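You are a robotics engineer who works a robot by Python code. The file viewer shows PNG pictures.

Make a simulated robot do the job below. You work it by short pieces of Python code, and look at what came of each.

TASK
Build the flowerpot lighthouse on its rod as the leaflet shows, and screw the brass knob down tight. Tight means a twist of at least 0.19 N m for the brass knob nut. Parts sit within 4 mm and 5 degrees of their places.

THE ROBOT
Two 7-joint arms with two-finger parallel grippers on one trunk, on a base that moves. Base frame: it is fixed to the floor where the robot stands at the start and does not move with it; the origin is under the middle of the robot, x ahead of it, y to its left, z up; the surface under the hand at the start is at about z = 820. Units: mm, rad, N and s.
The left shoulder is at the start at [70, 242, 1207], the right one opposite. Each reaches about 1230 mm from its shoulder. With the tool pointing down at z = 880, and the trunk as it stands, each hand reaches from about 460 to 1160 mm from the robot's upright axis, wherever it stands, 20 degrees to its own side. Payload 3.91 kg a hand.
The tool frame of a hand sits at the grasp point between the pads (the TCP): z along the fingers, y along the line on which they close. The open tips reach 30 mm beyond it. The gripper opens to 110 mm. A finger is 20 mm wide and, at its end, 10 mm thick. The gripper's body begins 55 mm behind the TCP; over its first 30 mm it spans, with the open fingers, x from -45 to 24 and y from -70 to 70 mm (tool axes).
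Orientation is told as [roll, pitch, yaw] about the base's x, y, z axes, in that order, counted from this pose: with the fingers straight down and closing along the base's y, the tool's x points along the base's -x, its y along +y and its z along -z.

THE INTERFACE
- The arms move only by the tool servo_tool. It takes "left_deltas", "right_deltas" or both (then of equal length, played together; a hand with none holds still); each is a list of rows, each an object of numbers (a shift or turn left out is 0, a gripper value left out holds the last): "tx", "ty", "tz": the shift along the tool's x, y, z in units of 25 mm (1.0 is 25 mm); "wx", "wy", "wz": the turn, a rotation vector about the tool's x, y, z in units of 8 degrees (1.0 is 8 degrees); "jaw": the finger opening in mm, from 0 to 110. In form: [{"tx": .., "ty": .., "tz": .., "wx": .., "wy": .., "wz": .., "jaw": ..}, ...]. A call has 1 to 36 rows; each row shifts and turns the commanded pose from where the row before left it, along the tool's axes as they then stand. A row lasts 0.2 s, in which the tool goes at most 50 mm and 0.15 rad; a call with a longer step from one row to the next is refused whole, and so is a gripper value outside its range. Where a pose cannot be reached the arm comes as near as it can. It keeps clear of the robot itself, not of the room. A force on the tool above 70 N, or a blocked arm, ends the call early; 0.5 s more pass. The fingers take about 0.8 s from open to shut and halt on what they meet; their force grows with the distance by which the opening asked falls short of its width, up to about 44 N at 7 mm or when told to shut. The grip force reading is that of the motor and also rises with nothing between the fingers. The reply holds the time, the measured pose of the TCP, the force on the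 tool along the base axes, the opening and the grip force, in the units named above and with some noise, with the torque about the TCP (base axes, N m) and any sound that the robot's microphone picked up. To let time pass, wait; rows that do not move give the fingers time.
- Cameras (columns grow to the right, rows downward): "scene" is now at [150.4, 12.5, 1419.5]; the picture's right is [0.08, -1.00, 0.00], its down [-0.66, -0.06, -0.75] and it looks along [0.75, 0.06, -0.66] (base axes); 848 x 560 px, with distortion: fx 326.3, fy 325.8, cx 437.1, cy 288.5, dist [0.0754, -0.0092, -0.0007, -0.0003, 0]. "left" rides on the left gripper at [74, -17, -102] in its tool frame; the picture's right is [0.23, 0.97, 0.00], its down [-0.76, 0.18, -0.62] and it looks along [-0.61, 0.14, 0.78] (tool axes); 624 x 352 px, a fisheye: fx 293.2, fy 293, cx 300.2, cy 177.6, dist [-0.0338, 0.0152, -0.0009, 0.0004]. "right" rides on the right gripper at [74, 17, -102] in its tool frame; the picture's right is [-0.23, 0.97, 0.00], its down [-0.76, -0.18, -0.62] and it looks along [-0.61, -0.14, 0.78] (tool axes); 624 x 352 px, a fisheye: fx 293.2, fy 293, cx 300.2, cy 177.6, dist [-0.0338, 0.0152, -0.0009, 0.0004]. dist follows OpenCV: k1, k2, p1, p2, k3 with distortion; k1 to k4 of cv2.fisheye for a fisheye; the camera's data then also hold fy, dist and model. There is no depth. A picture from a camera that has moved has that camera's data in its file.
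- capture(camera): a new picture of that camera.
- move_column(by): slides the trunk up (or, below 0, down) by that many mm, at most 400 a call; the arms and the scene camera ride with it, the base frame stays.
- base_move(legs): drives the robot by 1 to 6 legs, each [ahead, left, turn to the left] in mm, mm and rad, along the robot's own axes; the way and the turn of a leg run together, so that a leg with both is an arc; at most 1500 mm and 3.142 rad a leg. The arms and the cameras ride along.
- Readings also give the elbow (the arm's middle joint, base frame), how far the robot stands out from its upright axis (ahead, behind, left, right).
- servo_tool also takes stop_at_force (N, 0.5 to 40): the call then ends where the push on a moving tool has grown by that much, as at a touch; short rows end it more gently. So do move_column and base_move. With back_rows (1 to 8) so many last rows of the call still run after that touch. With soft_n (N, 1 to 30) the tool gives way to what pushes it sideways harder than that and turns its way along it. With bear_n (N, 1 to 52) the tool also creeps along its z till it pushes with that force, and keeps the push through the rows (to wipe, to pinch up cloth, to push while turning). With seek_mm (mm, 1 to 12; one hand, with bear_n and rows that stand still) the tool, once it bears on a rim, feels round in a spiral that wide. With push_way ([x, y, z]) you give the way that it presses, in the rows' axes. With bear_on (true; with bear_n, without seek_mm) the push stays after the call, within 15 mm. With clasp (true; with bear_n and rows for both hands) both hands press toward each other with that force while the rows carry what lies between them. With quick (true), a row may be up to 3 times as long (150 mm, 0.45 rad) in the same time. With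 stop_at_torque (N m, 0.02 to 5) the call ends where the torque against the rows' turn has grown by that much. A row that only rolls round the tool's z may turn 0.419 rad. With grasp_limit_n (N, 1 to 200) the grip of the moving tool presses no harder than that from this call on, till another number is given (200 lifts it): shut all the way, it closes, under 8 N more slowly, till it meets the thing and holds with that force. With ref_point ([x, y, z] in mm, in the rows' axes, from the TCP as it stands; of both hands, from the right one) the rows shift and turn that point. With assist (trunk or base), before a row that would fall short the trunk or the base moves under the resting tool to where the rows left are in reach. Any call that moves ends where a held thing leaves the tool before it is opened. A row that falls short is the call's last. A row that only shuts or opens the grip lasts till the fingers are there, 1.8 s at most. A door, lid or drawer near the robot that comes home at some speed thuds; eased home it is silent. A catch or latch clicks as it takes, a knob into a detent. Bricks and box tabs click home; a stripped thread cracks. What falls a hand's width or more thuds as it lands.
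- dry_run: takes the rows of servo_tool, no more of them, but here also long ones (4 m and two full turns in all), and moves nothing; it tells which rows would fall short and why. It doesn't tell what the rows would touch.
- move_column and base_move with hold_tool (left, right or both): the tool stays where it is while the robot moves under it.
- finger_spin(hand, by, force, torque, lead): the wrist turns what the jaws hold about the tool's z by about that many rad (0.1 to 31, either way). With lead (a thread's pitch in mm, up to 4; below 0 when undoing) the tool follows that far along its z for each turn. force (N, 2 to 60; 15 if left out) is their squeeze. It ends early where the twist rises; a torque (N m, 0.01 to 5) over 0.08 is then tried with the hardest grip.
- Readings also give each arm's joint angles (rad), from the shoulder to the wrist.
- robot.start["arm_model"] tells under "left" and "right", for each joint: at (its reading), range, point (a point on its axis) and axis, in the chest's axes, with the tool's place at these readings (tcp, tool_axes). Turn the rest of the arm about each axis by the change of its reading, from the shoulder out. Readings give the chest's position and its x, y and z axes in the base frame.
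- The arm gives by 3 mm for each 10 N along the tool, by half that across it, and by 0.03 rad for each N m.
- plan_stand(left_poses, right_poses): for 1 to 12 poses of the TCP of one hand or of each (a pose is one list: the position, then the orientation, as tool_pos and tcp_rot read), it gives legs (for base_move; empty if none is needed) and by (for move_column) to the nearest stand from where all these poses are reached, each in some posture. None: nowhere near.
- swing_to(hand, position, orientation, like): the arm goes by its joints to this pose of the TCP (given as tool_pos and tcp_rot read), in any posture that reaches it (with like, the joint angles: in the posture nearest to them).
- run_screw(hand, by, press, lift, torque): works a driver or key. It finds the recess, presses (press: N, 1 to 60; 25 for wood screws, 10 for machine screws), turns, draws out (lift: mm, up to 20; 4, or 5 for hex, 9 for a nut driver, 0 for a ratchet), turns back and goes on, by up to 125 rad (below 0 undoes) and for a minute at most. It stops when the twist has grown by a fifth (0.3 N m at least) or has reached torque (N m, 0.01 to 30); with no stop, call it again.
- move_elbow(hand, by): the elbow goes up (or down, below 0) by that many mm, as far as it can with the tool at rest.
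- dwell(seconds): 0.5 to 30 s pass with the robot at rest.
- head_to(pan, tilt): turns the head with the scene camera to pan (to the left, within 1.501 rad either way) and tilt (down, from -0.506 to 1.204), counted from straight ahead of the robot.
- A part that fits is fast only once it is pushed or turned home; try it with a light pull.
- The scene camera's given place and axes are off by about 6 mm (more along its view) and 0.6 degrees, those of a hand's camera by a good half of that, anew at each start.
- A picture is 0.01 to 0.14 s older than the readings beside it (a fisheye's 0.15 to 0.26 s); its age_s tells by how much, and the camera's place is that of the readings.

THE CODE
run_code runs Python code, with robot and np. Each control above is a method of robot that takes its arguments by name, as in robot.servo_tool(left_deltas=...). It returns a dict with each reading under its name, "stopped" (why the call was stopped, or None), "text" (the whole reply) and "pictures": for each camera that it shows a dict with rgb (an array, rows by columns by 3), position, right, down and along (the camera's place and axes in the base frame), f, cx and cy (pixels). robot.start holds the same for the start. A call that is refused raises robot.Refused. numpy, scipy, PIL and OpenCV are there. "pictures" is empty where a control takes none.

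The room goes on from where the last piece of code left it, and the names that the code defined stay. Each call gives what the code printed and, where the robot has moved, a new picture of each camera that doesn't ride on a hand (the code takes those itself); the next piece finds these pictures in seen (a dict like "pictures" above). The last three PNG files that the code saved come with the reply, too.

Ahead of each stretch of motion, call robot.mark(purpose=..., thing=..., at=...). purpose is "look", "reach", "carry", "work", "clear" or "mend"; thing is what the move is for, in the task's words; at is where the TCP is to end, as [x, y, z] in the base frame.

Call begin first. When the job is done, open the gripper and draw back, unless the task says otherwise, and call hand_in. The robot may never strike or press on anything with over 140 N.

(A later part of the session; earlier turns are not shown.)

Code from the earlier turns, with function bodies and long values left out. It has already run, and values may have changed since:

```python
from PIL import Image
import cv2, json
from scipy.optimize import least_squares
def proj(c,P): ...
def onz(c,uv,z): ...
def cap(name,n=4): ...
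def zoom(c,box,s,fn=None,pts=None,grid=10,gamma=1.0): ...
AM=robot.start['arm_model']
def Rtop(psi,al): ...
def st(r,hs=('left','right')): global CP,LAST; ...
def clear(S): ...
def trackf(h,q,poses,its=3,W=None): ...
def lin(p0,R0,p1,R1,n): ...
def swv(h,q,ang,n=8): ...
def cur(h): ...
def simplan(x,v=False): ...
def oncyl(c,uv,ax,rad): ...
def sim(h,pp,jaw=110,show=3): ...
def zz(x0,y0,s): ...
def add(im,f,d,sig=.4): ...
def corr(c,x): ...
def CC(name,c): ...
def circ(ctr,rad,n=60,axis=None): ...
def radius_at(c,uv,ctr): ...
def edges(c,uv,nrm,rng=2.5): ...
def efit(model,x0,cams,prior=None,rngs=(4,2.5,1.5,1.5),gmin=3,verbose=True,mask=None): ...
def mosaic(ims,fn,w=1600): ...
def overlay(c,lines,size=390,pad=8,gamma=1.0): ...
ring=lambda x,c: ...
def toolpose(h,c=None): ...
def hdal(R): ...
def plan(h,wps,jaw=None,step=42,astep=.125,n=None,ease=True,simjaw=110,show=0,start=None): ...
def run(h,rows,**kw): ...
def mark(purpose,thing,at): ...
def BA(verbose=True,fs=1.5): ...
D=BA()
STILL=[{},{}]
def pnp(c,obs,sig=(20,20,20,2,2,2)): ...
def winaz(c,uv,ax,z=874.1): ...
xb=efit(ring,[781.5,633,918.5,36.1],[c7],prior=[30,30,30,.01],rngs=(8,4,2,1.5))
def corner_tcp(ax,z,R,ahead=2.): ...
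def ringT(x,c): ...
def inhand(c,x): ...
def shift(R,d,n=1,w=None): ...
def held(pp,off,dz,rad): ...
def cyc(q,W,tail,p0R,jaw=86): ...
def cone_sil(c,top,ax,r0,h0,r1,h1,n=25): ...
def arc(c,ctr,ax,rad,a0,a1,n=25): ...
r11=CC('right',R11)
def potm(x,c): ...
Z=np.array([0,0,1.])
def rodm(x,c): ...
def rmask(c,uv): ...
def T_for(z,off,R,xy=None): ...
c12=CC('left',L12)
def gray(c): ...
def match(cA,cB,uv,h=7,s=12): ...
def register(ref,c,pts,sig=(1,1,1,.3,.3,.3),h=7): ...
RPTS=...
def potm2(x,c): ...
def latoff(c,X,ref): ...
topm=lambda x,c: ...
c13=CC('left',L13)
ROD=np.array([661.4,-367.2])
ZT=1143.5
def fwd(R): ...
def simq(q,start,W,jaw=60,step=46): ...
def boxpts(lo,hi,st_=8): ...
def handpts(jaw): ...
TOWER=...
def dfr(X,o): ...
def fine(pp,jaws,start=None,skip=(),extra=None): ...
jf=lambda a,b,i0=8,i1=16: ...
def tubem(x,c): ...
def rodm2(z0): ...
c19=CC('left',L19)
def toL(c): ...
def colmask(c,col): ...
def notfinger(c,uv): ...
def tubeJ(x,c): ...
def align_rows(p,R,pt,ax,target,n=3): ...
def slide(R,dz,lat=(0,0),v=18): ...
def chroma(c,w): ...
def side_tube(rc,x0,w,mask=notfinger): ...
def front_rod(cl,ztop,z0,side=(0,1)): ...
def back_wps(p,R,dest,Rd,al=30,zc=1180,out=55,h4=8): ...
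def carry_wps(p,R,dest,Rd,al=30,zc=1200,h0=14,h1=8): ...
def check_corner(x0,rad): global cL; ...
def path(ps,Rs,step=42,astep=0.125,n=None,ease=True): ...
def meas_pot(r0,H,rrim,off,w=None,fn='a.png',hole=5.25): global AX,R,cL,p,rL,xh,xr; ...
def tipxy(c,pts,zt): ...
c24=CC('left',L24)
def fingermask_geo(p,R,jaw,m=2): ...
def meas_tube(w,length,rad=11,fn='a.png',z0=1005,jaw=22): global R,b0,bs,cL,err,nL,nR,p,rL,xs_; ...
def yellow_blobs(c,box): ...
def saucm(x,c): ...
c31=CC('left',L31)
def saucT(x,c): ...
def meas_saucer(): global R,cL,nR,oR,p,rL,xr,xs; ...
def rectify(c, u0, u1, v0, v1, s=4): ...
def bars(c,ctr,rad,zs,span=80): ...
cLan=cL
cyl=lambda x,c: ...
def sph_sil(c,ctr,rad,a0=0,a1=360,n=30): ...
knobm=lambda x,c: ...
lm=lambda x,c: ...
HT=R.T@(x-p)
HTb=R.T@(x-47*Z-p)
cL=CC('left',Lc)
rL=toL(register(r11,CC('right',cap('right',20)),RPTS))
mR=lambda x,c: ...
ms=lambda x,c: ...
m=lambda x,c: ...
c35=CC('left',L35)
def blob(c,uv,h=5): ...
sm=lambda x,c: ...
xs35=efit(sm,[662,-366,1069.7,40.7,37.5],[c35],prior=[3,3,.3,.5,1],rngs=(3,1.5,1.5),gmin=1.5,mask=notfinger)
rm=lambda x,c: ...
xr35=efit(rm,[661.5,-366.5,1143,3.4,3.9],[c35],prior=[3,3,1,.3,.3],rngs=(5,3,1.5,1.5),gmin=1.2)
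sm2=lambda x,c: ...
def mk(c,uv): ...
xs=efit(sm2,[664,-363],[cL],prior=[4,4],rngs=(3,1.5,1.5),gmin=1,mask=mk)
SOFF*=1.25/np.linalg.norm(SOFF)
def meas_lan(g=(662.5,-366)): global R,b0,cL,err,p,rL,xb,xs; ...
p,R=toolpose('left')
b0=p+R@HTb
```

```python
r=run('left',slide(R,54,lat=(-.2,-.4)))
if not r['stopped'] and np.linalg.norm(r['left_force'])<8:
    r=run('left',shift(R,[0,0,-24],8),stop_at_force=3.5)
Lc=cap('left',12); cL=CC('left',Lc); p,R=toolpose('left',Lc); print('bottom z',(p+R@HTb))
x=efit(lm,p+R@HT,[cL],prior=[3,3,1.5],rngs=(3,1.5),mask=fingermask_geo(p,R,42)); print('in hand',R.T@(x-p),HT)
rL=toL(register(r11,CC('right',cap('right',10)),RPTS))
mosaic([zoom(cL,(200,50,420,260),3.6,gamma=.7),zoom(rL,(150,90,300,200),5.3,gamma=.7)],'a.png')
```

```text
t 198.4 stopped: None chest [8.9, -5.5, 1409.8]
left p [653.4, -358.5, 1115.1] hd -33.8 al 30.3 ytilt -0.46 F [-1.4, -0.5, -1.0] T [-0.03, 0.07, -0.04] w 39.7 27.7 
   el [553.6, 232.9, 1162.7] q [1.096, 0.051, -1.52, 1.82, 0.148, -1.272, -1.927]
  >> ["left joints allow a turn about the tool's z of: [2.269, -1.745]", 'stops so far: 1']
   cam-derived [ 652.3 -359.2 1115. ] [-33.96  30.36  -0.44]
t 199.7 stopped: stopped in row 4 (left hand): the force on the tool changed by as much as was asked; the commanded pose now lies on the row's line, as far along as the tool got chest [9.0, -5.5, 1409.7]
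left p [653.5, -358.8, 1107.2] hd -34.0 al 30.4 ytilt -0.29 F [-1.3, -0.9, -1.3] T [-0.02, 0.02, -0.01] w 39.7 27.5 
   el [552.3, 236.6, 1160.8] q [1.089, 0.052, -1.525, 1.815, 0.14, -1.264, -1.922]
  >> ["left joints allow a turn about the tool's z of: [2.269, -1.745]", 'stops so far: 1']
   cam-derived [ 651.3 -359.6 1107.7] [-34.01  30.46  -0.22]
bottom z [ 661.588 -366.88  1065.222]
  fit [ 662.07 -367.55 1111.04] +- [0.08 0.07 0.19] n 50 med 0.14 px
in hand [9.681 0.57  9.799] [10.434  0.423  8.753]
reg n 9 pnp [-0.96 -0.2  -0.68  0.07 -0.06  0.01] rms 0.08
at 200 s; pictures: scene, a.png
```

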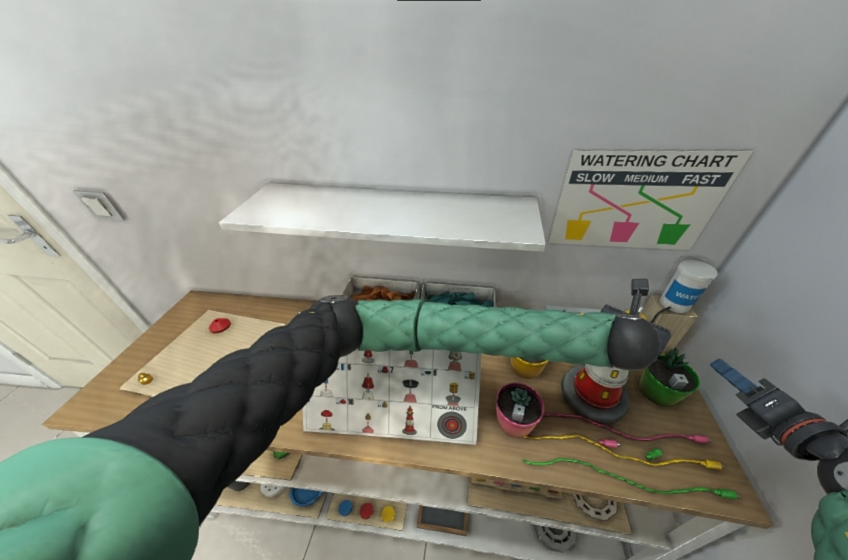

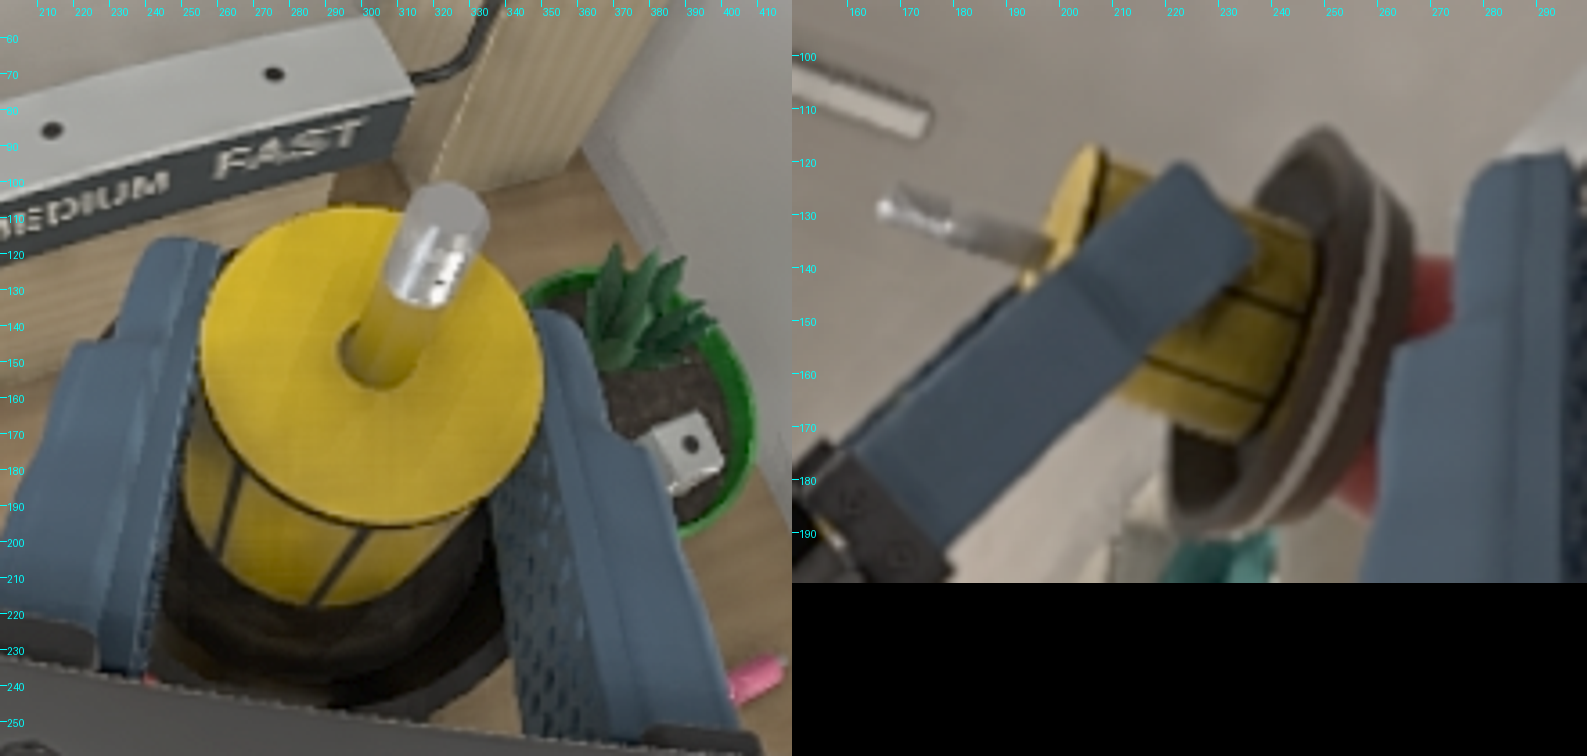

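```python
r=run('left',shift(R,[-.5,-.2,-15],5),stop_at_force=5)
Lc=cap('left',12); cL=CC('left',Lc); p,R=toolpose('left',Lc); print('bottom z',(p+R@HTb))
x=efit(lm,p+R@HT,[cL],prior=[3,3,1.5],rngs=(3,1.5),mask=fingermask_geo(p,R,42)); print('in hand',R.T@(x-p),HT)
rL=toL(register(r11,CC('right',cap('right',10)),RPTS))
mosaic([zoom(cL,(200,50,420,260),3.6,gamma=.7),zoom(rL,(150,90,300,200),5.3,gamma=.7,pts=np.concatenate([proj(rL,l) for l in (circ([*ROD,1104],21),circ([*ROD,1070],40.7))]))],'a.png')
```

```text
t 201.2 stopped: stopped in row 5 (left hand): the force on the tool changed by as much as was asked; the commanded pose now lies on the row's line, as far along as the tool got chest [8.9, -5.5, 1409.7]
left p [652.6, -359.0, 1099.5] hd -33.9 al 30.2 ytilt -0.32 F [-1.0, -0.8, -0.3] T [-0.03, 0.04, 0.0] w 39.7 27.9 
   el [550.7, 237.8, 1156.9] q [1.084, 0.052, -1.532, 1.808, 0.131, -1.257, -1.916]
  >> ["left joints allow a turn about the tool's z of: [2.269, -1.745]", 'stops so far: 1']
   cam-derived [ 651.1 -360.3 1099.1] [-33.98  30.37  -0.48]
bottom z [ 661.498 -367.409 1056.641]
  fit [ 661.81 -368.16 1102.61] +- [0.08 0.07 0.2 ] n 49 med 0.15 px
in hand [9.792 0.528 9.696] [10.434  0.423  8.753]
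reg n 9 pnp [-0.82 -0.18 -0.63  0.06 -0.06  0.02] rms 0.07
at 201 s; pictures: scene, a.png
```

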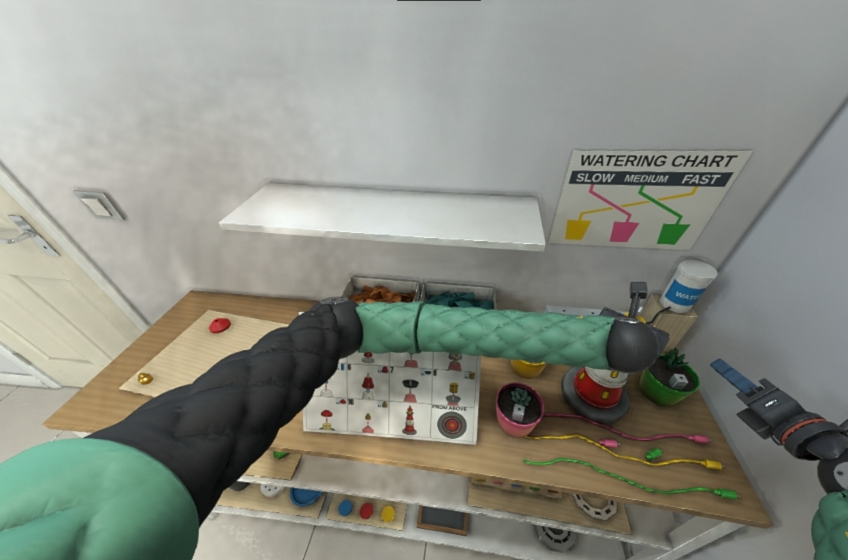

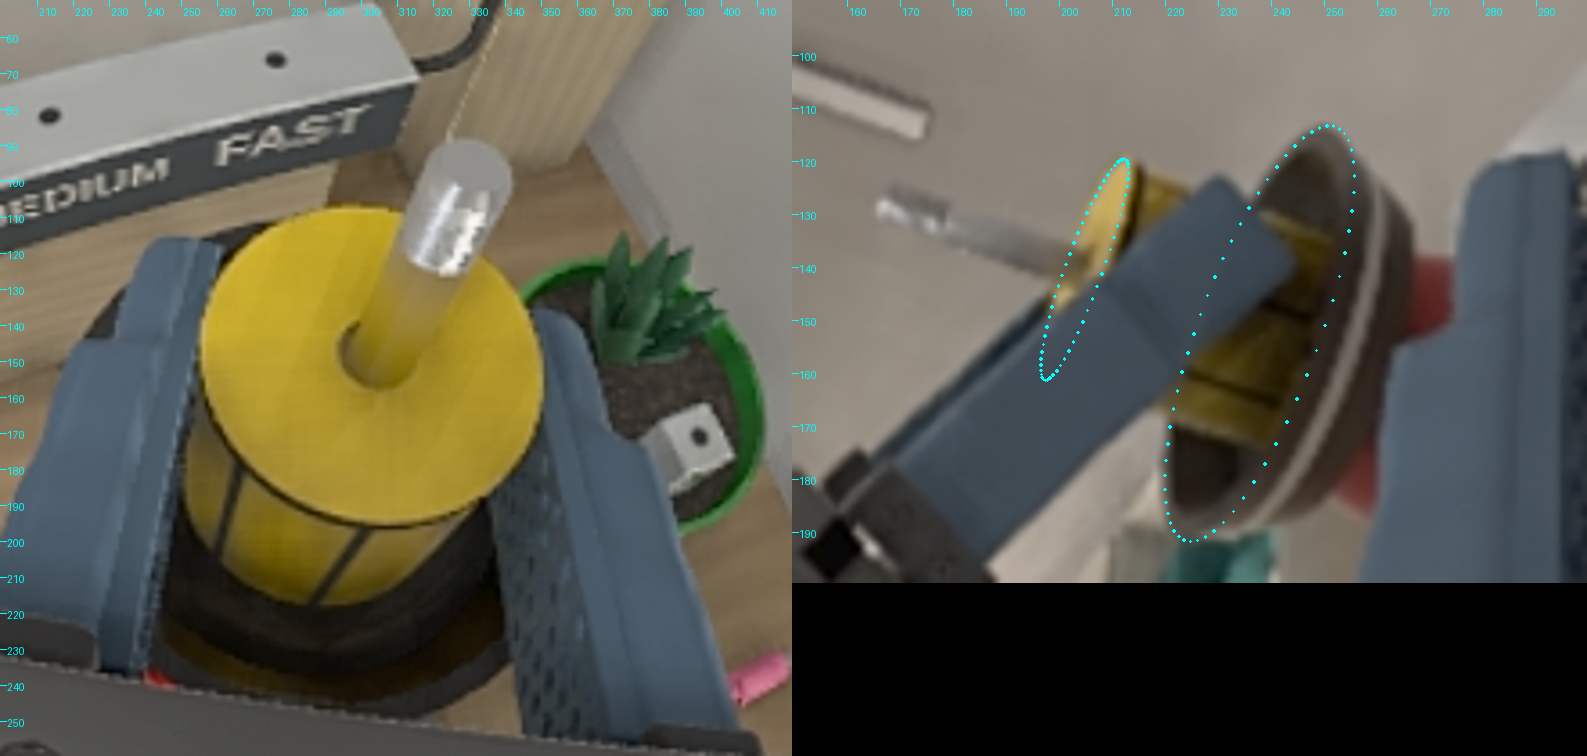

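```python
TOWER['t_lantern']=(*ROD,1056,21.5,1103.5,21.5)
ROOF=np.array([826.,755,851.7]); KNOB=np.array([627.,832.5,823.5])
p,R=toolpose('left'); f=fwd(R); q0=np.array(LAST['left_joint angles'])
Rr_=Rtop(48,90); preR=np.r_[ROOF[:2],905]
W1=[(p-f*48+[0,0,22],R),((590,-230,1150),Rtop(-32,38)),((600,-30,1180),Rtop(-18,52)),((600,220,1175),Rtop(5,68)),((630,480,1130),Rtop(28,82)),((760,700,1010),Rtop(44,89)),(preR,Rr_)]
rows=plan('left',W1,jaw=jf(62,84,10,20),step=46,simjaw=84,show=3); print(len(rows))
fine(plan.pp,[r_['jaw'] for r_ in rows],start=(p,R))
q1=plan.Q[-1]
gR=np.r_[ROOF[:2],855]; q2=simq(q1,(preR,Rr_),[(gR,Rr_)],jaw=70)
Rv=Rtop(-33,90); dR=np.r_[ROD,1192]
W2=[(gR+[0,0,55],Rr_),((740,690,1040),Rtop(42,90)),((620,480,1165),Rtop(30,90)),((595,200,1195),Rtop(8,90)),((595,-60,1205),Rtop(-12,90)),((625,-270,1205),Rtop(-28,90)),(dR,Rv)]
q3=simq(q2,(gR,Rr_),W2,jaw=60)
q4=simq(q3,(dR,Rv),[(dR-[0,0,60],Rv)],jaw=80)
```

```text
0 [ 642. -356. 1104.] [ 548.  225. 1158.] [ 1.08  0.05 -1.53  1.83  0.13 -1.28 -1.91] [ 31.  38. 249. 115. 242. 179.]
3 [ 595. -280. 1139.] [ 550.  285. 1166.] [ 1.1   0.16 -1.5   2.06  0.22 -1.43 -1.92] [ 68.  41. 323. 111. 250. 189.]
6 [ 594. -148. 1167.] [ 538.  391. 1191.] [ 1.12  0.36 -1.4   2.24  0.47 -1.57 -1.93] [165.  67. 455. 117. 275. 211.]
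9 [ 600.  -14. 1180.] [ 498.  497. 1212.] [ 1.12  0.57 -1.29  2.34  0.66 -1.68 -1.88] [289.  68. 584. 116. 296. 224.]
12 [ 600.  121. 1178.] [ 424.  602. 1235.] [ 1.08  0.81 -1.18  2.39  0.85 -1.72 -1.83] [422.  70. 705. 109. 319. 274.]
15 [ 601.  256. 1173.] [ 326.  691. 1276.] [ 1.03  1.07 -1.09  2.37  1.05 -1.67 -1.82] [541.  64. 832.  91. 316. 368.]
18 [ 614.  389. 1152.] [ 234.  741. 1320.] [ 0.97  1.28 -1.04  2.24  1.2  -1.56 -1.88] [665.  36. 888.  60. 295. 475.]
21 [ 641.  517. 1119.] [ 187.  758. 1344.] [ 0.92  1.38 -1.04  2.02  1.31 -1.48 -1.97] [791.  94. 890.  28. 260. 588.]
24 [ 701.  626. 1068.] [ 208.  750. 1325.] [ 0.91  1.33 -1.05  1.71  1.36 -1.44 -2.1 ] [838. 192. 889.  29. 210. 672.]
27 [772. 713. 994.] [ 270.  718. 1279.] [ 0.92  1.17 -1.07  1.32  1.35 -1.4  -2.25] [823. 293. 883. 103. 136. 656.]
30 [821. 752. 914.] [ 333.  672. 1235.] [ 0.93  1.01 -1.08  0.99  1.33 -1.33 -2.38] [806. 283. 875. 138.  56. 638.]
31 [826. 755. 905.] [ 342.  665. 1231.] [ 0.93  0.98 -1.08  0.94  1.33 -1.32 -2.4 ] [804. 279. 873. 139.  47. 636.]
left min clear [rod leaf wall shelf table pink] [ 31.  28. 249.  24.  47. 179.] limit margin [1.84 0.45 1.03 0.12 1.5  0.29 0.6 ]
32
fine {'roof': 36.1, 'rod': 24.2, 't_small': 24.9, 't_saucer': 6.8, 't_lantern': 6.7, 'board': 51.5, 'leaf': 30.6, 'shelf': 22.6}
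4 rows; elbow [ 352.  649. 1209.] [ 0.9   0.94 -1.09  0.85  1.33 -1.27 -2.44] [799. 265. 870. 144.  -4. 629.] right 417 lim [2.04 1.34 1.48 0.82 1.53 0.69 0.56] q2max 0.98 q6min 1.27
33 rows; elbow [ 583.  114. 1288.] [ 1.32 -0.16 -1.34  1.41  1.28 -1.79 -2.21] [ 24.  62. 231.  17.   7. 242.] right 110 lim [1.65 0.25 1.23 0.26 1.4  0.09 0.57] q2max 1.40 q6min 1.28
4 rows; elbow [ 576.  118. 1258.] [ 1.27 -0.15 -1.39  1.4   1.23 -1.74 -2.23] [ 21.  98. 231.  57. 273. 210.] right 75 lim [1.65 0.25 1.18 1.1  1.59 0.22 0.77] q2max -0.15 q6min 1.74
at 201 s; pictures: none, as the robot has not moved
```

```python
print(np.array(AM['left']['range']))
W1=[(p-f*50+[0,0,24],R),((590,-230,1152),Rtop(-32,36)),((600,-30,1182),Rtop(-18,46)),((595,220,1182),Rtop(4,60)),((598,470,1160),Rtop(26,74)),((690,680,1055),Rtop(42,86)),((795,745,960),Rtop(47,90)),(preR,Rr_)]
rows=plan('left',W1,jaw=jf(62,84,10,20),step=46,simjaw=84,show=3); print(len(rows))
fine(plan.pp,[r_['jaw'] for r_ in rows],start=(p,R))
q1=plan.Q[-1]; q2=simq(q1,(preR,Rr_),[(gR,Rr_)],jaw=70)
W2=[(gR+[0,0,55],Rr_),((700,690,1050),Rtop(42,88)),((600,480,1170),Rtop(30,80)),((592,200,1192),Rtop(8,74)),((595,-60,1200),Rtop(-12,76)),((622,-270,1203),Rtop(-28,85)),(dR,Rv)]
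q3=simq(q2,(gR,Rr_),W2,jaw=60)
q4=simq(q3,(dR,Rv),[(dR-[0,0,60],Rv)],jaw=80)
```

```text
[[-1.152  2.967]
 [-0.401  2.566]
 [-2.566  2.566]
 [ 0.035  2.513]
 [-2.862  2.862]
 [-2.007  2.007]
 [-3.002  3.002]]
0 [ 642. -356. 1104.] [ 548.  224. 1158.] [ 1.08  0.05 -1.53  1.83  0.13 -1.28 -1.91] [ 31.  38. 249. 115. 242. 179.]
3 [ 595. -282. 1141.] [ 550.  284. 1166.] [ 1.1   0.16 -1.51  2.06  0.2  -1.42 -1.92] [ 68.  41. 322. 111. 250. 191.]
6 [ 594. -150. 1168.] [ 536.  393. 1188.] [ 1.12  0.37 -1.41  2.25  0.39 -1.55 -1.92] [163.  67. 453. 116. 272. 213.]
9 [ 600.  -16. 1182.] [ 494.  501. 1209.] [ 1.11  0.59 -1.32  2.37  0.54 -1.65 -1.87] [286.  71. 583. 113. 293. 227.]
12 [ 597.  118. 1182.] [ 419.  608. 1237.] [ 1.08  0.83 -1.22  2.44  0.71 -1.68 -1.81] [419.  75. 704. 126. 321. 277.]
15 [ 595.  253. 1182.] [ 317.  697. 1284.] [ 1.04  1.09 -1.12  2.43  0.91 -1.63 -1.8 ] [541.  74. 827. 118. 326. 372.]
18 [ 596.  388. 1171.] [ 212.  750. 1338.] [ 0.99  1.33 -1.07  2.34  1.08 -1.52 -1.84] [665.  60. 889. 100. 314. 483.]
21 [ 605.  520. 1148.] [ 145.  769. 1378.] [ 0.95  1.48 -1.07  2.15  1.24 -1.42 -1.93] [792. 105. 892.  76. 290. 599.]
24 [ 654.  632. 1092.] [ 158.  765. 1364.] [ 0.92  1.45 -1.1   1.85  1.34 -1.37 -2.06] [848. 191. 892.  52. 234. 684.]
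27 [ 732.  713. 1020.] [ 230.  741. 1310.] [ 0.93  1.28 -1.11  1.46  1.38 -1.37 -2.2 ] [833. 281. 887.  99. 161. 666.]
30 [811. 751. 935.] [ 321.  686. 1252.] [ 0.96  1.05 -1.12  1.05  1.36 -1.34 -2.36] [811. 294. 877. 138.  77. 643.]
32 [826. 755. 905.] [ 343.  667. 1237.] [ 0.96  0.99 -1.13  0.94  1.35 -1.31 -2.4 ] [804. 280. 874. 139.  47. 637.]
left min clear [rod leaf wall shelf table pink] [ 31.  38. 249.  52.  47. 179.] limit margin [1.85 0.45 1.03 0.07 1.48 0.33 0.6 ]
33
fine {'roof': 36.1, 'rod': 23.9, 't_small': 24.9, 't_saucer': 6.9, 't_lantern': 6.4, 'board': 51.5, 'leaf': 59.0, 'shelf': 50.3}
4 rows; elbow [ 354.  650. 1214.] [ 0.92  0.94 -1.13  0.85  1.36 -1.25 -2.44] [799. 266. 871. 143.  -4. 630.] right 418 lim [2.02 1.34 1.43 0.82 1.5  0.71 0.56] q2max 0.99 q6min 1.25
34 rows; elbow [ 581.  112. 1282.] [ 1.31 -0.16 -1.32  1.41  1.26 -1.81 -2.22] [ 24.  69. 231.  51.   7. 238.] right 110 lim [1.66 0.24 1.24 0.15 1.46 0.15 0.57] q2max 1.48 q6min 1.27
4 rows; elbow [ 574.  116. 1252.] [ 1.25 -0.15 -1.37  1.4   1.21 -1.75 -2.23] [ 21.  93. 231.  57. 273. 210.] right 75 lim [1.67 0.24 1.19 1.1  1.61 0.21 0.77] q2max -0.15 q6min 1.75
at 201 s; pictures: none, as the robot has not moved
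```

```python
mark('clear','yellow lantern',p)
r=run('left',[dict(jaw=62)],grasp_limit_n=200)
p,R=toolpose('left'); W1[0]=(p-f*50+[0,0,24],R)
rows=plan('left',W1,jaw=jf(62,84,10,20),step=46,simjaw=84)
mark('reach','red roof',preR)
r=run('left',rows+STILL)
Lc=cap('left',16); cL=CC('left',Lc); p,R=toolpose('left',Lc); cRoof=cL
u=proj(cL,ROOF-[0,0,15]).astype(int)
mosaic([Image.fromarray(Lc['rgb']).resize((780,440),Image.BICUBIC),zoom(cL,(u[0]-65,u[1]-60,u[0]+65,u[1]+60),6.2)],'a.png')
```

```text
t 201.7 stopped: None chest [9.0, -5.4, 1409.8]
left p [652.9, -359.2, 1099.8] hd -33.9 al 30.4 ytilt -0.32 F [0.2, -1.0, -0.3] T [0.02, 0.01, -0.01] w 62.4 0.1 
   el [549.8, 232.2, 1160.0] q [1.084, 0.052, -1.532, 1.808, 0.133, -1.258, -1.918]
  >> ['left_mean force: [-0.23, -0.16, -0.32]', 'right_mean force: [0.07, -0.04, -0.1]', "left joints allow a turn about the tool's z of: [2.269, -1.745]", 'stops so far: 1']
   cam-derived [ 651.5 -360.4 1099.4] [-33.97  30.46  -0.49]
left min clear [rod leaf wall shelf table pink] [ 31.  38. 250.  52.  46. 179.] limit margin [1.85 0.45 1.03 0.07 1.48 0.33 0.6 ]
t 209.5 stopped: None chest [7.4, 4.1, 1410.9]
left p [828.2, 754.6, 900.0] hd -74.2 al 89.5 ytilt 0.46 F [0.3, 0.1, -0.2] T [0.0, 0.0, -0.02] w 84.1 0.0 
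   el [345.9, 677.6, 1236.6] q [0.963, 0.988, -1.147, 0.942, 1.37, -1.297, -2.395]
  >> ['left_mean force: [-0.06, 0.12, -0.02]', 'right_mean force: [-0.05, 0.04, 0.09]', "left joints allow a turn about the tool's z of: [0.524, -5.411]", 'stops so far: 1']
   cam-derived [825.9 752.9 899.3] [47.96 90.32  0.29]
at 210 s; pictures: scene, a.png
```

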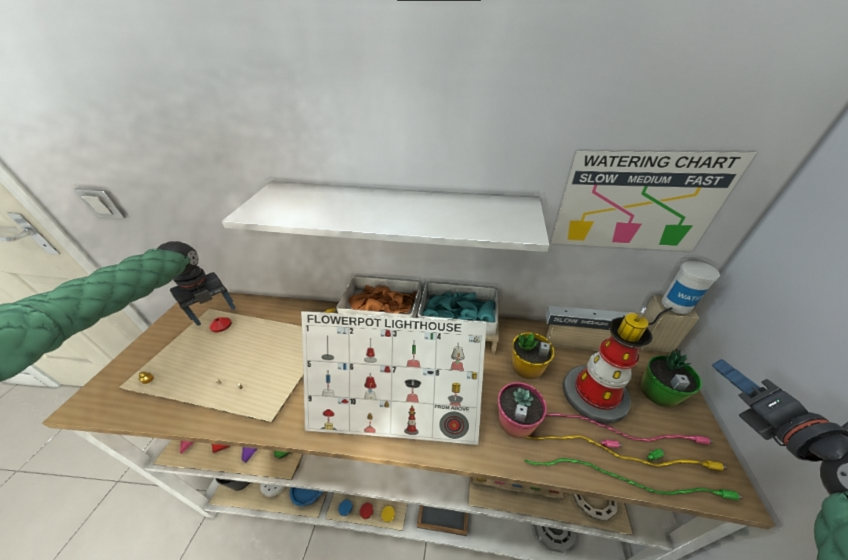

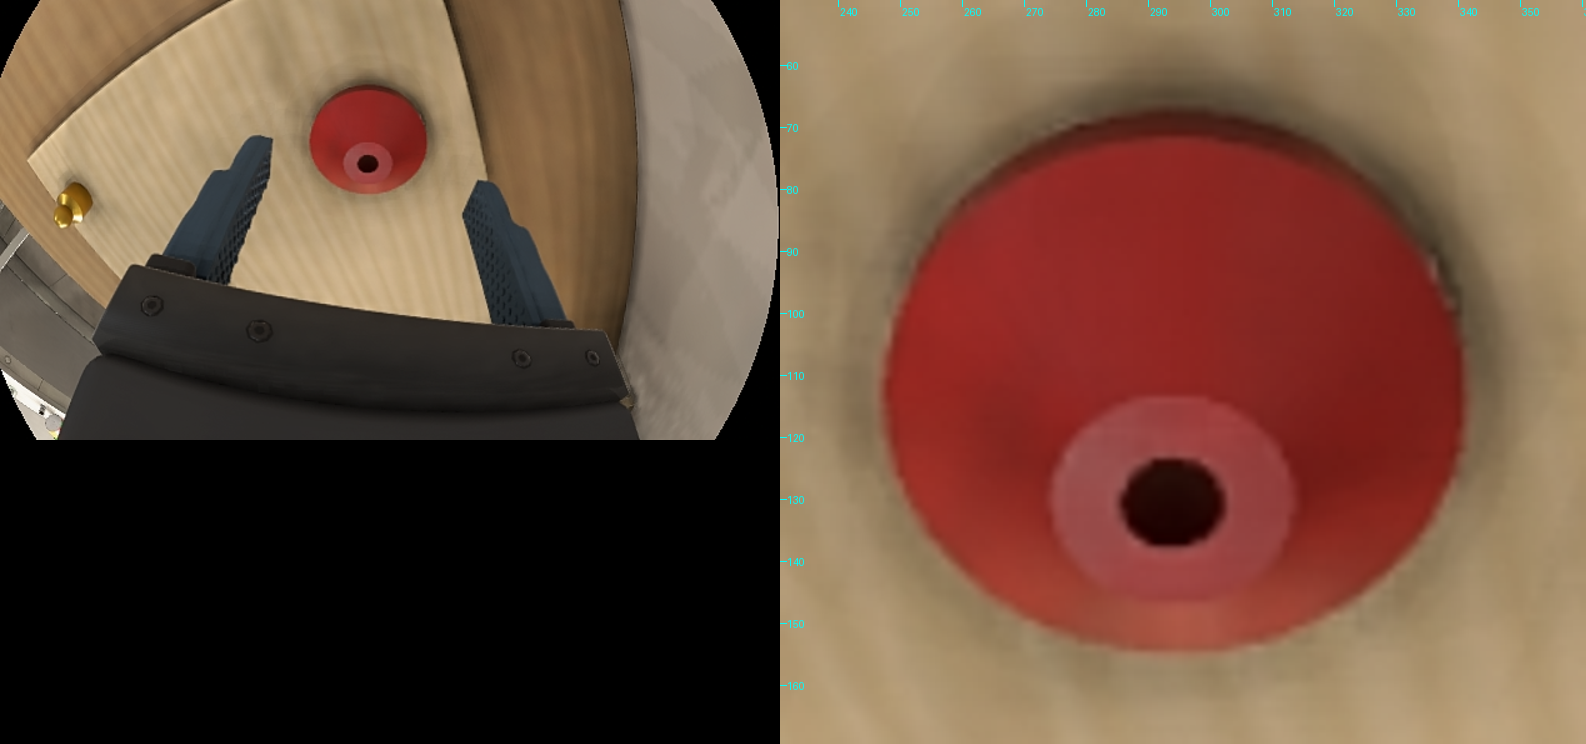

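```python
ZB=823.5
# x,y,zbase,R,band,height,rtop,rhole
roofm=lambda x,c:[arc(c,np.r_[x[:2],x[2]],Z,x[3],-55,55),circ(np.r_[x[:2],x[2]+x[4]],x[3],72),circ(np.r_[x[:2],x[2]+x[5]],x[6],36),circ(np.r_[x[:2],x[2]+x[5]],x[7],20)]
xo_=efit(roofm,[826,755,823.5,30,7,28,11,4.7],[cL],prior=[4,4,.1,2,2,3,2,1],rngs=(3,1.5,1.5),gmin=2)
print('in tool',R.T@(xo_[:3]-p))
# independent scale: scene camera + earlier side view
Sc=cap('scene',16); cS=CC('scene',Sc)
xk2=efit(knobm,[627,832.5,13,14.4,22.7,8.4],[cL],prior=[4,4,.3,.3,.5,.3],rngs=(4,2,1.5))
F=handpts(84); tips=np.array([[sx*10,sy*42,30] for sx in(-1,1) for sy in (-1,1)]+[[sx*10,sy*52,30] for sx in(-1,1) for sy in (-1,1)])@R.T+p
mosaic([overlay(cL,roofm(xo_,cL),600,pad=5),zoom(cL,(180,95,230,145),10,pts=proj(cL,tips)),zoom(cL,(360,130,410,180),10,pts=proj(cL,tips)),overlay(cLan,roofm(xo_,cLan),500,pad=8),overlay(cS,roofm(xo_,cS)+[tips],600,pad=6)],'a.png',w=1650)
```

```text
fit [823.75 751.8  823.5   31.1   -0.21  21.77   9.92   6.06] +- [0.13 0.22 0.1  0.15 0.58 0.51 0.12 0.12] n 142 med 0.41 px
in tool [-1.824 -1.196 75.814]
  fit [624.59 828.87  14.02  11.98  23.     9.01] +- [0.36 0.09 0.1  0.31 0.56 0.39] n 87 med 0.52 px
at 210 s; pictures: a.png
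```

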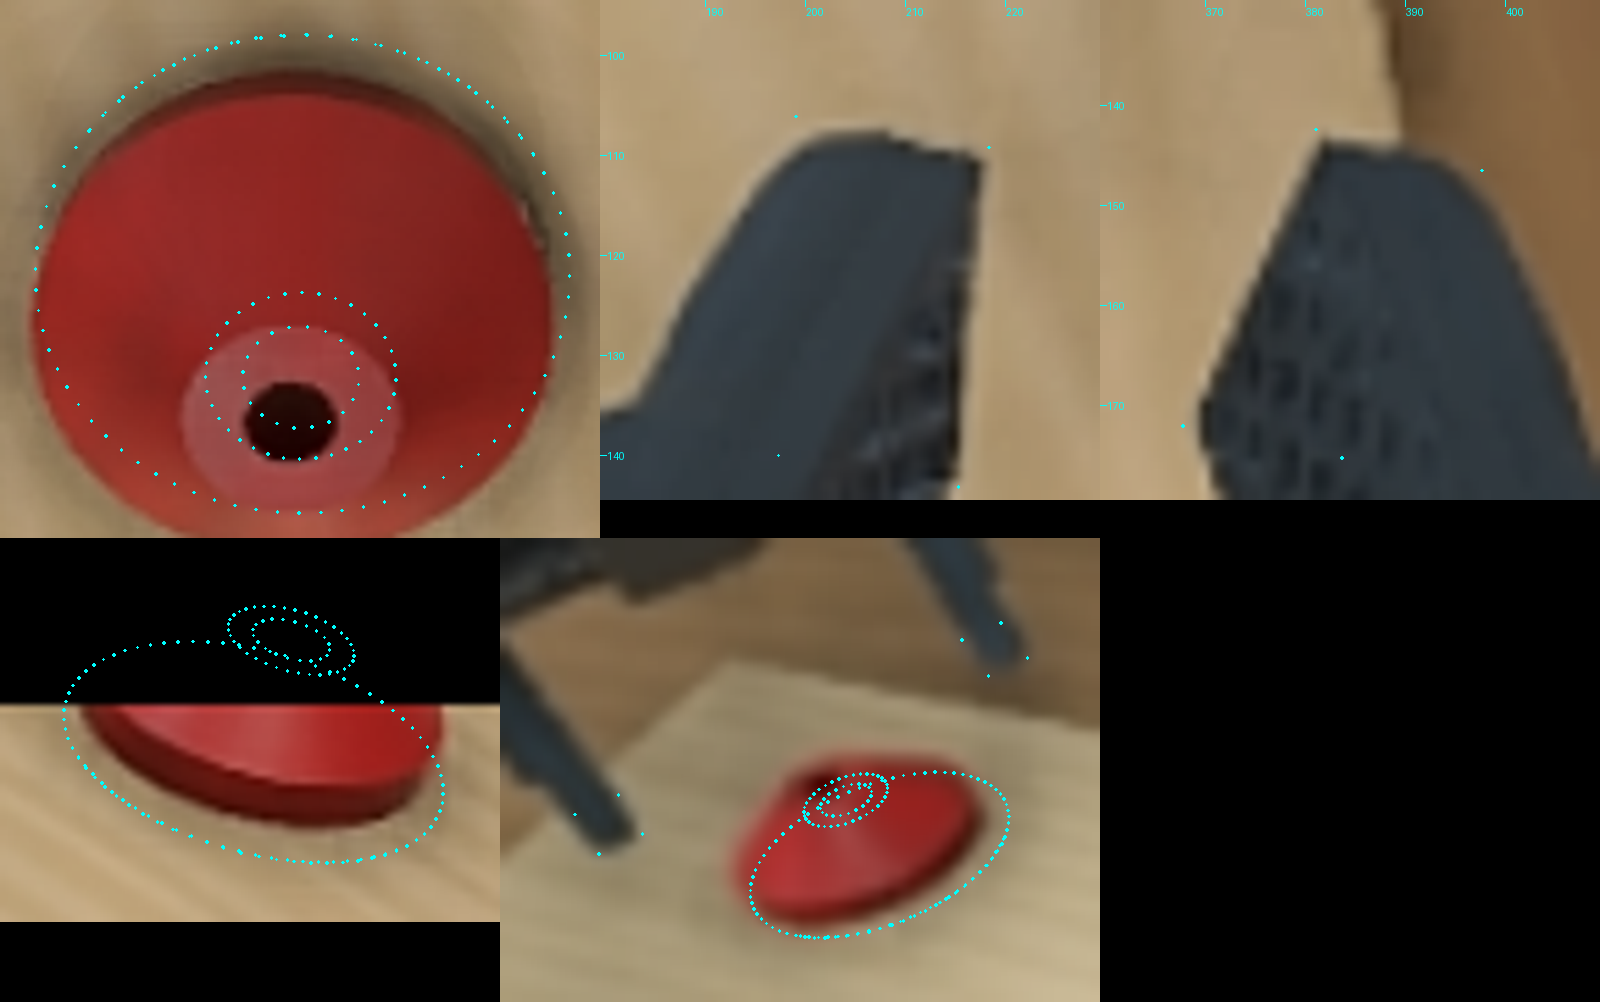

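```python
g=onz(cL,(293.8,130.5),851.7); print(g)
roofm=lambda x,c:[arc(c,np.r_[x[:2],x[2]],Z,x[8],-55,55),circ(np.r_[x[:2],x[2]+x[4]],x[3],72),circ(np.r_[x[:2],x[2]+x[5]],x[6],36),circ(np.r_[x[:2],x[2]+x[5]],x[7],20)]
xo_=efit(roofm,[g[0],g[1],823.5,30,7,28.2,11,4.7,30],[cL],prior=[4,4,.1,2,2,3,2,1,.1],rngs=(2.5,1.5,1.5),gmin=2)
print('in tool',R.T@(xo_[:3]-p))
rb=lambda x,c:[arc(c,np.r_[x[:2],823.5],Z,x[4],-75,75),arc(c,np.r_[x[:2],823.5+x[3]],Z,x[2],-75,75)]
xb2=efit(rb,[xo_[0]+2,xo_[1],xo_[3],xo_[4],xo_[8]],[cLan],prior=[5,5,1,2,1],rngs=(2.5,1.5,1.5))
mosaic([overlay(cL,roofm(xo_,cL),700,pad=5),overlay(cLan,rb(xb2,cLan),800,pad=6),overlay(cS,roofm(xo_,cS),500,pad=6)],'a.png',w=1650)
```

```text
[822.084 750.842 851.7  ]
  fit [821.45 749.7  823.49  30.97   4.87  26.15  11.17   4.76  29.9 ] +- [0.11 0.17 0.1  0.1  0.43 0.36 0.05 0.05 0.17] n 162 med 0.21 px
in tool [-4.928 -1.496 75.843]
  fit [821.55 752.12  28.51   5.92  30.24] +- [0.93 0.36 0.64 0.8  0.79] n 48 med 0.18 px
at 210 s; pictures: a.png
```

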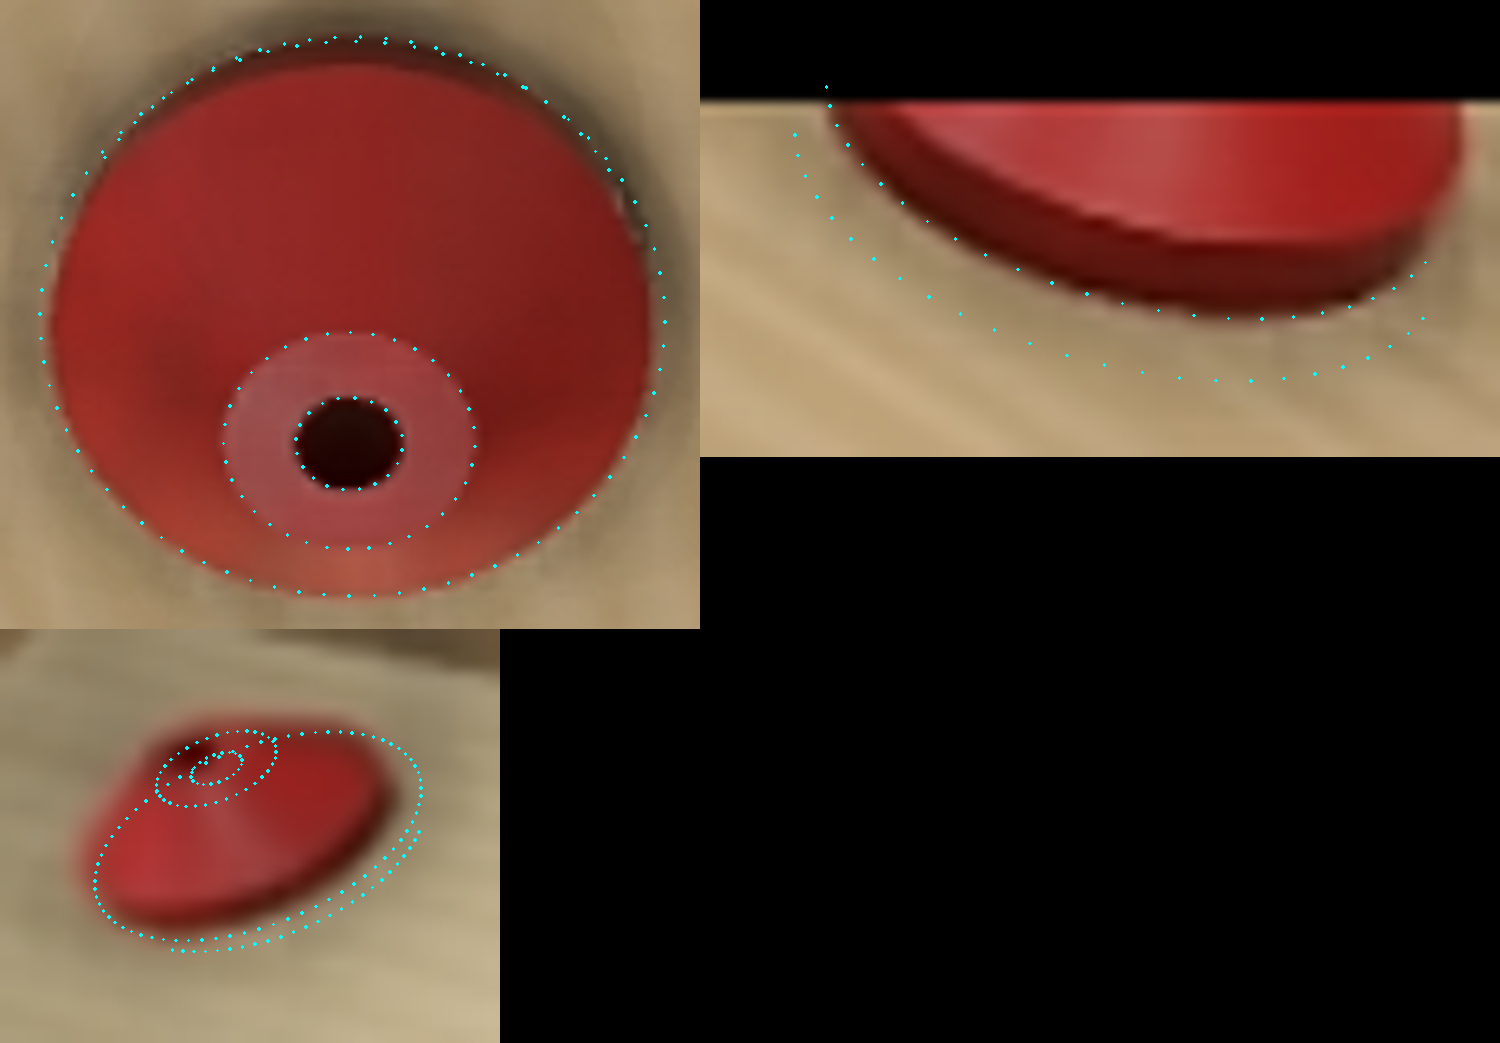

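```python
def seed(x):
    A=proj(cL,circ([x[0],x[1],823.5+x[3]],x[2],360)); B=proj(cL,circ([x[0],x[1],823.5],x[2],360)); H=proj(cL,np.array([x[0],x[1],823.5+x[4]]))
    return np.r_[A[:,1].min()-71.4,A[:,1].max()-155,A[:,0].min()-247.4,A[:,0].max()-341,B[:,1].min()-67.3,np.ravel(H)-[293.8,130.5]]
s=least_squares(seed,[822,750,30,7,28]); print(s.x,s.fun.round(2))
x0=[s.x[0],s.x[1],823.5,s.x[2],s.x[3],s.x[4],11,4.7]
roofm=lambda x,c:[arc(c,np.r_[x[:2],x[2]],Z,x[3],-45,45),circ(np.r_[x[:2],x[2]+x[4]],x[3],72),circ(np.r_[x[:2],x[2]+x[5]],x[6],36),circ(np.r_[x[:2],x[2]+x[5]],x[7],20)]
xo_=efit(roofm,x0,[cL],prior=[4,4,.1,2,2,3,2,1],rngs=(1.2,1.2),gmin=2)
print('in tool',R.T@(xo_[:3]-p))
rb=lambda x,c:[arc(c,np.r_[x[:2],823.5],Z,x[4],-65,65),arc(c,np.r_[x[:2],823.5+x[3]],Z,x[2],-55,75)]
xb2=efit(rb,[828,756,29.7,7,29.7],[cLan],prior=[5,5,.1,2,.1],rngs=(2,1.2,1.2))
mosaic([overlay(cL,roofm(xo_,cL),700,pad=5),overlay(cLan,rb(xb2,cLan),800,pad=6)],'a.png',w=1650)
```

```text
[821.658 750.185  29.351   8.578  26.832] [ 0.2  -0.22 -0.15  0.21 -0.   -0.05 -0.  ]
  fit [821.73 750.27 823.5   29.35   8.82  27.24  11.08   4.72] +- [0.06 0.1  0.1  0.06 0.23 0.2  0.04 0.05] n 161 med 0.10 px
in tool [-4.313 -1.67  75.827]
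  fit [830.51 754.94  29.68   8.88  29.69] +- [0.19 0.15 0.1  0.2  0.1 ] n 48 med 0.08 px
at 210 s; pictures: a.png
```

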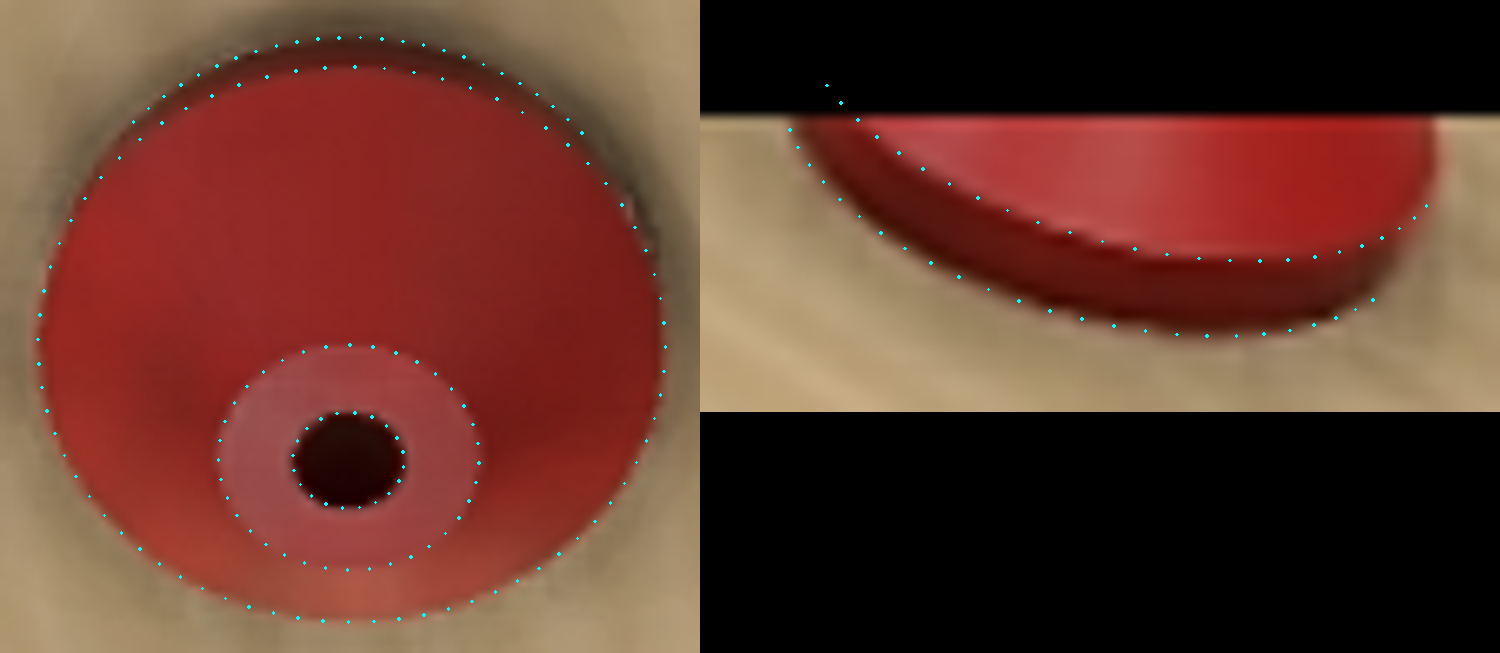

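```python
RR_,BH,RH=29.3,8.85,27.2
base=np.r_[xo_[:2]+[.3,.5],824.5]
Tg=base-Rr_@np.array([0,.5,33.])
rows=plan('left',[(Tg,Rr_)],jaw=jf(84,72,1,5),step=14,simjaw=72,ease=(1,3)); print(len(rows),Tg)
mark('reach','red roof',Tg)
r=run('left',rows+STILL)
Lc=cap('left',12); cL=CC('left',Lc); p,R=toolpose('left',Lc); cRoof2=cL
def roof4(x,c,Rt=np.eye(3),s=1.):
    a=Rt[:,2]; b=np.array(x[:3]); return [arc(c,b,a,RR_*s,-45,45),circ(b+BH*s*a,RR_*s,72,Rt),circ(b+RH*s*a,11.05*s,36,Rt),circ(b+RH*s*a,4.7*s,20,Rt)]
gg=blob(cL,proj(cL,base+[0,0,RH]),16); g=onz(cL,gg,824.5+RH); print(g)
x=efit(roof4,[*g[:2],824.5],[cL],prior=[3,3,3],rngs=(2,1.2,1.2),gmin=2,mask=fingermask_geo(p,R,72))
print('base in tool',R.T@(x-p))
overlay(cL,roof4(x,cL),900,pad=25).save('a.png')
```

```text
left min clear [rod leaf wall shelf table pink] [810. 275. 881. 146.   2. 640.] limit margin [2.01 1.36 1.41 0.87 1.49 0.72 0.6 ]
6 [821.661 751.108 857.5  ]
t 211.2 stopped: None chest [7.3, 4.0, 1410.9]
left p [824.6, 753.9, 857.9] hd 21.3 al 89.6 ytilt 0.17 F [0.0, -0.1, -0.3] T [-0.01, 0.0, -0.02] w 72.4 0.1 
   el [348.9, 664.2, 1216.7] q [0.925, 0.953, -1.143, 0.892, 1.358, -1.246, -2.412]
  >> ['left_mean force: [0.12, -0.1, -0.2]', 'right_mean force: [0.22, 0.05, -0.01]', "left joints allow a turn about the tool's z of: [0.524, -5.411]", 'stops so far: 1']
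   cam-derived [823.  752.9 856.7] [47.92 89.69  0.09]
[823.206 753.891 851.7  ]
  fit [822.57 752.72 822.9 ] +- [0.03 0.05 0.08] n 155 med 0.15 px
base in tool [-0.623 -0.232 33.826]
at 211 s; pictures: scene, a.png
```

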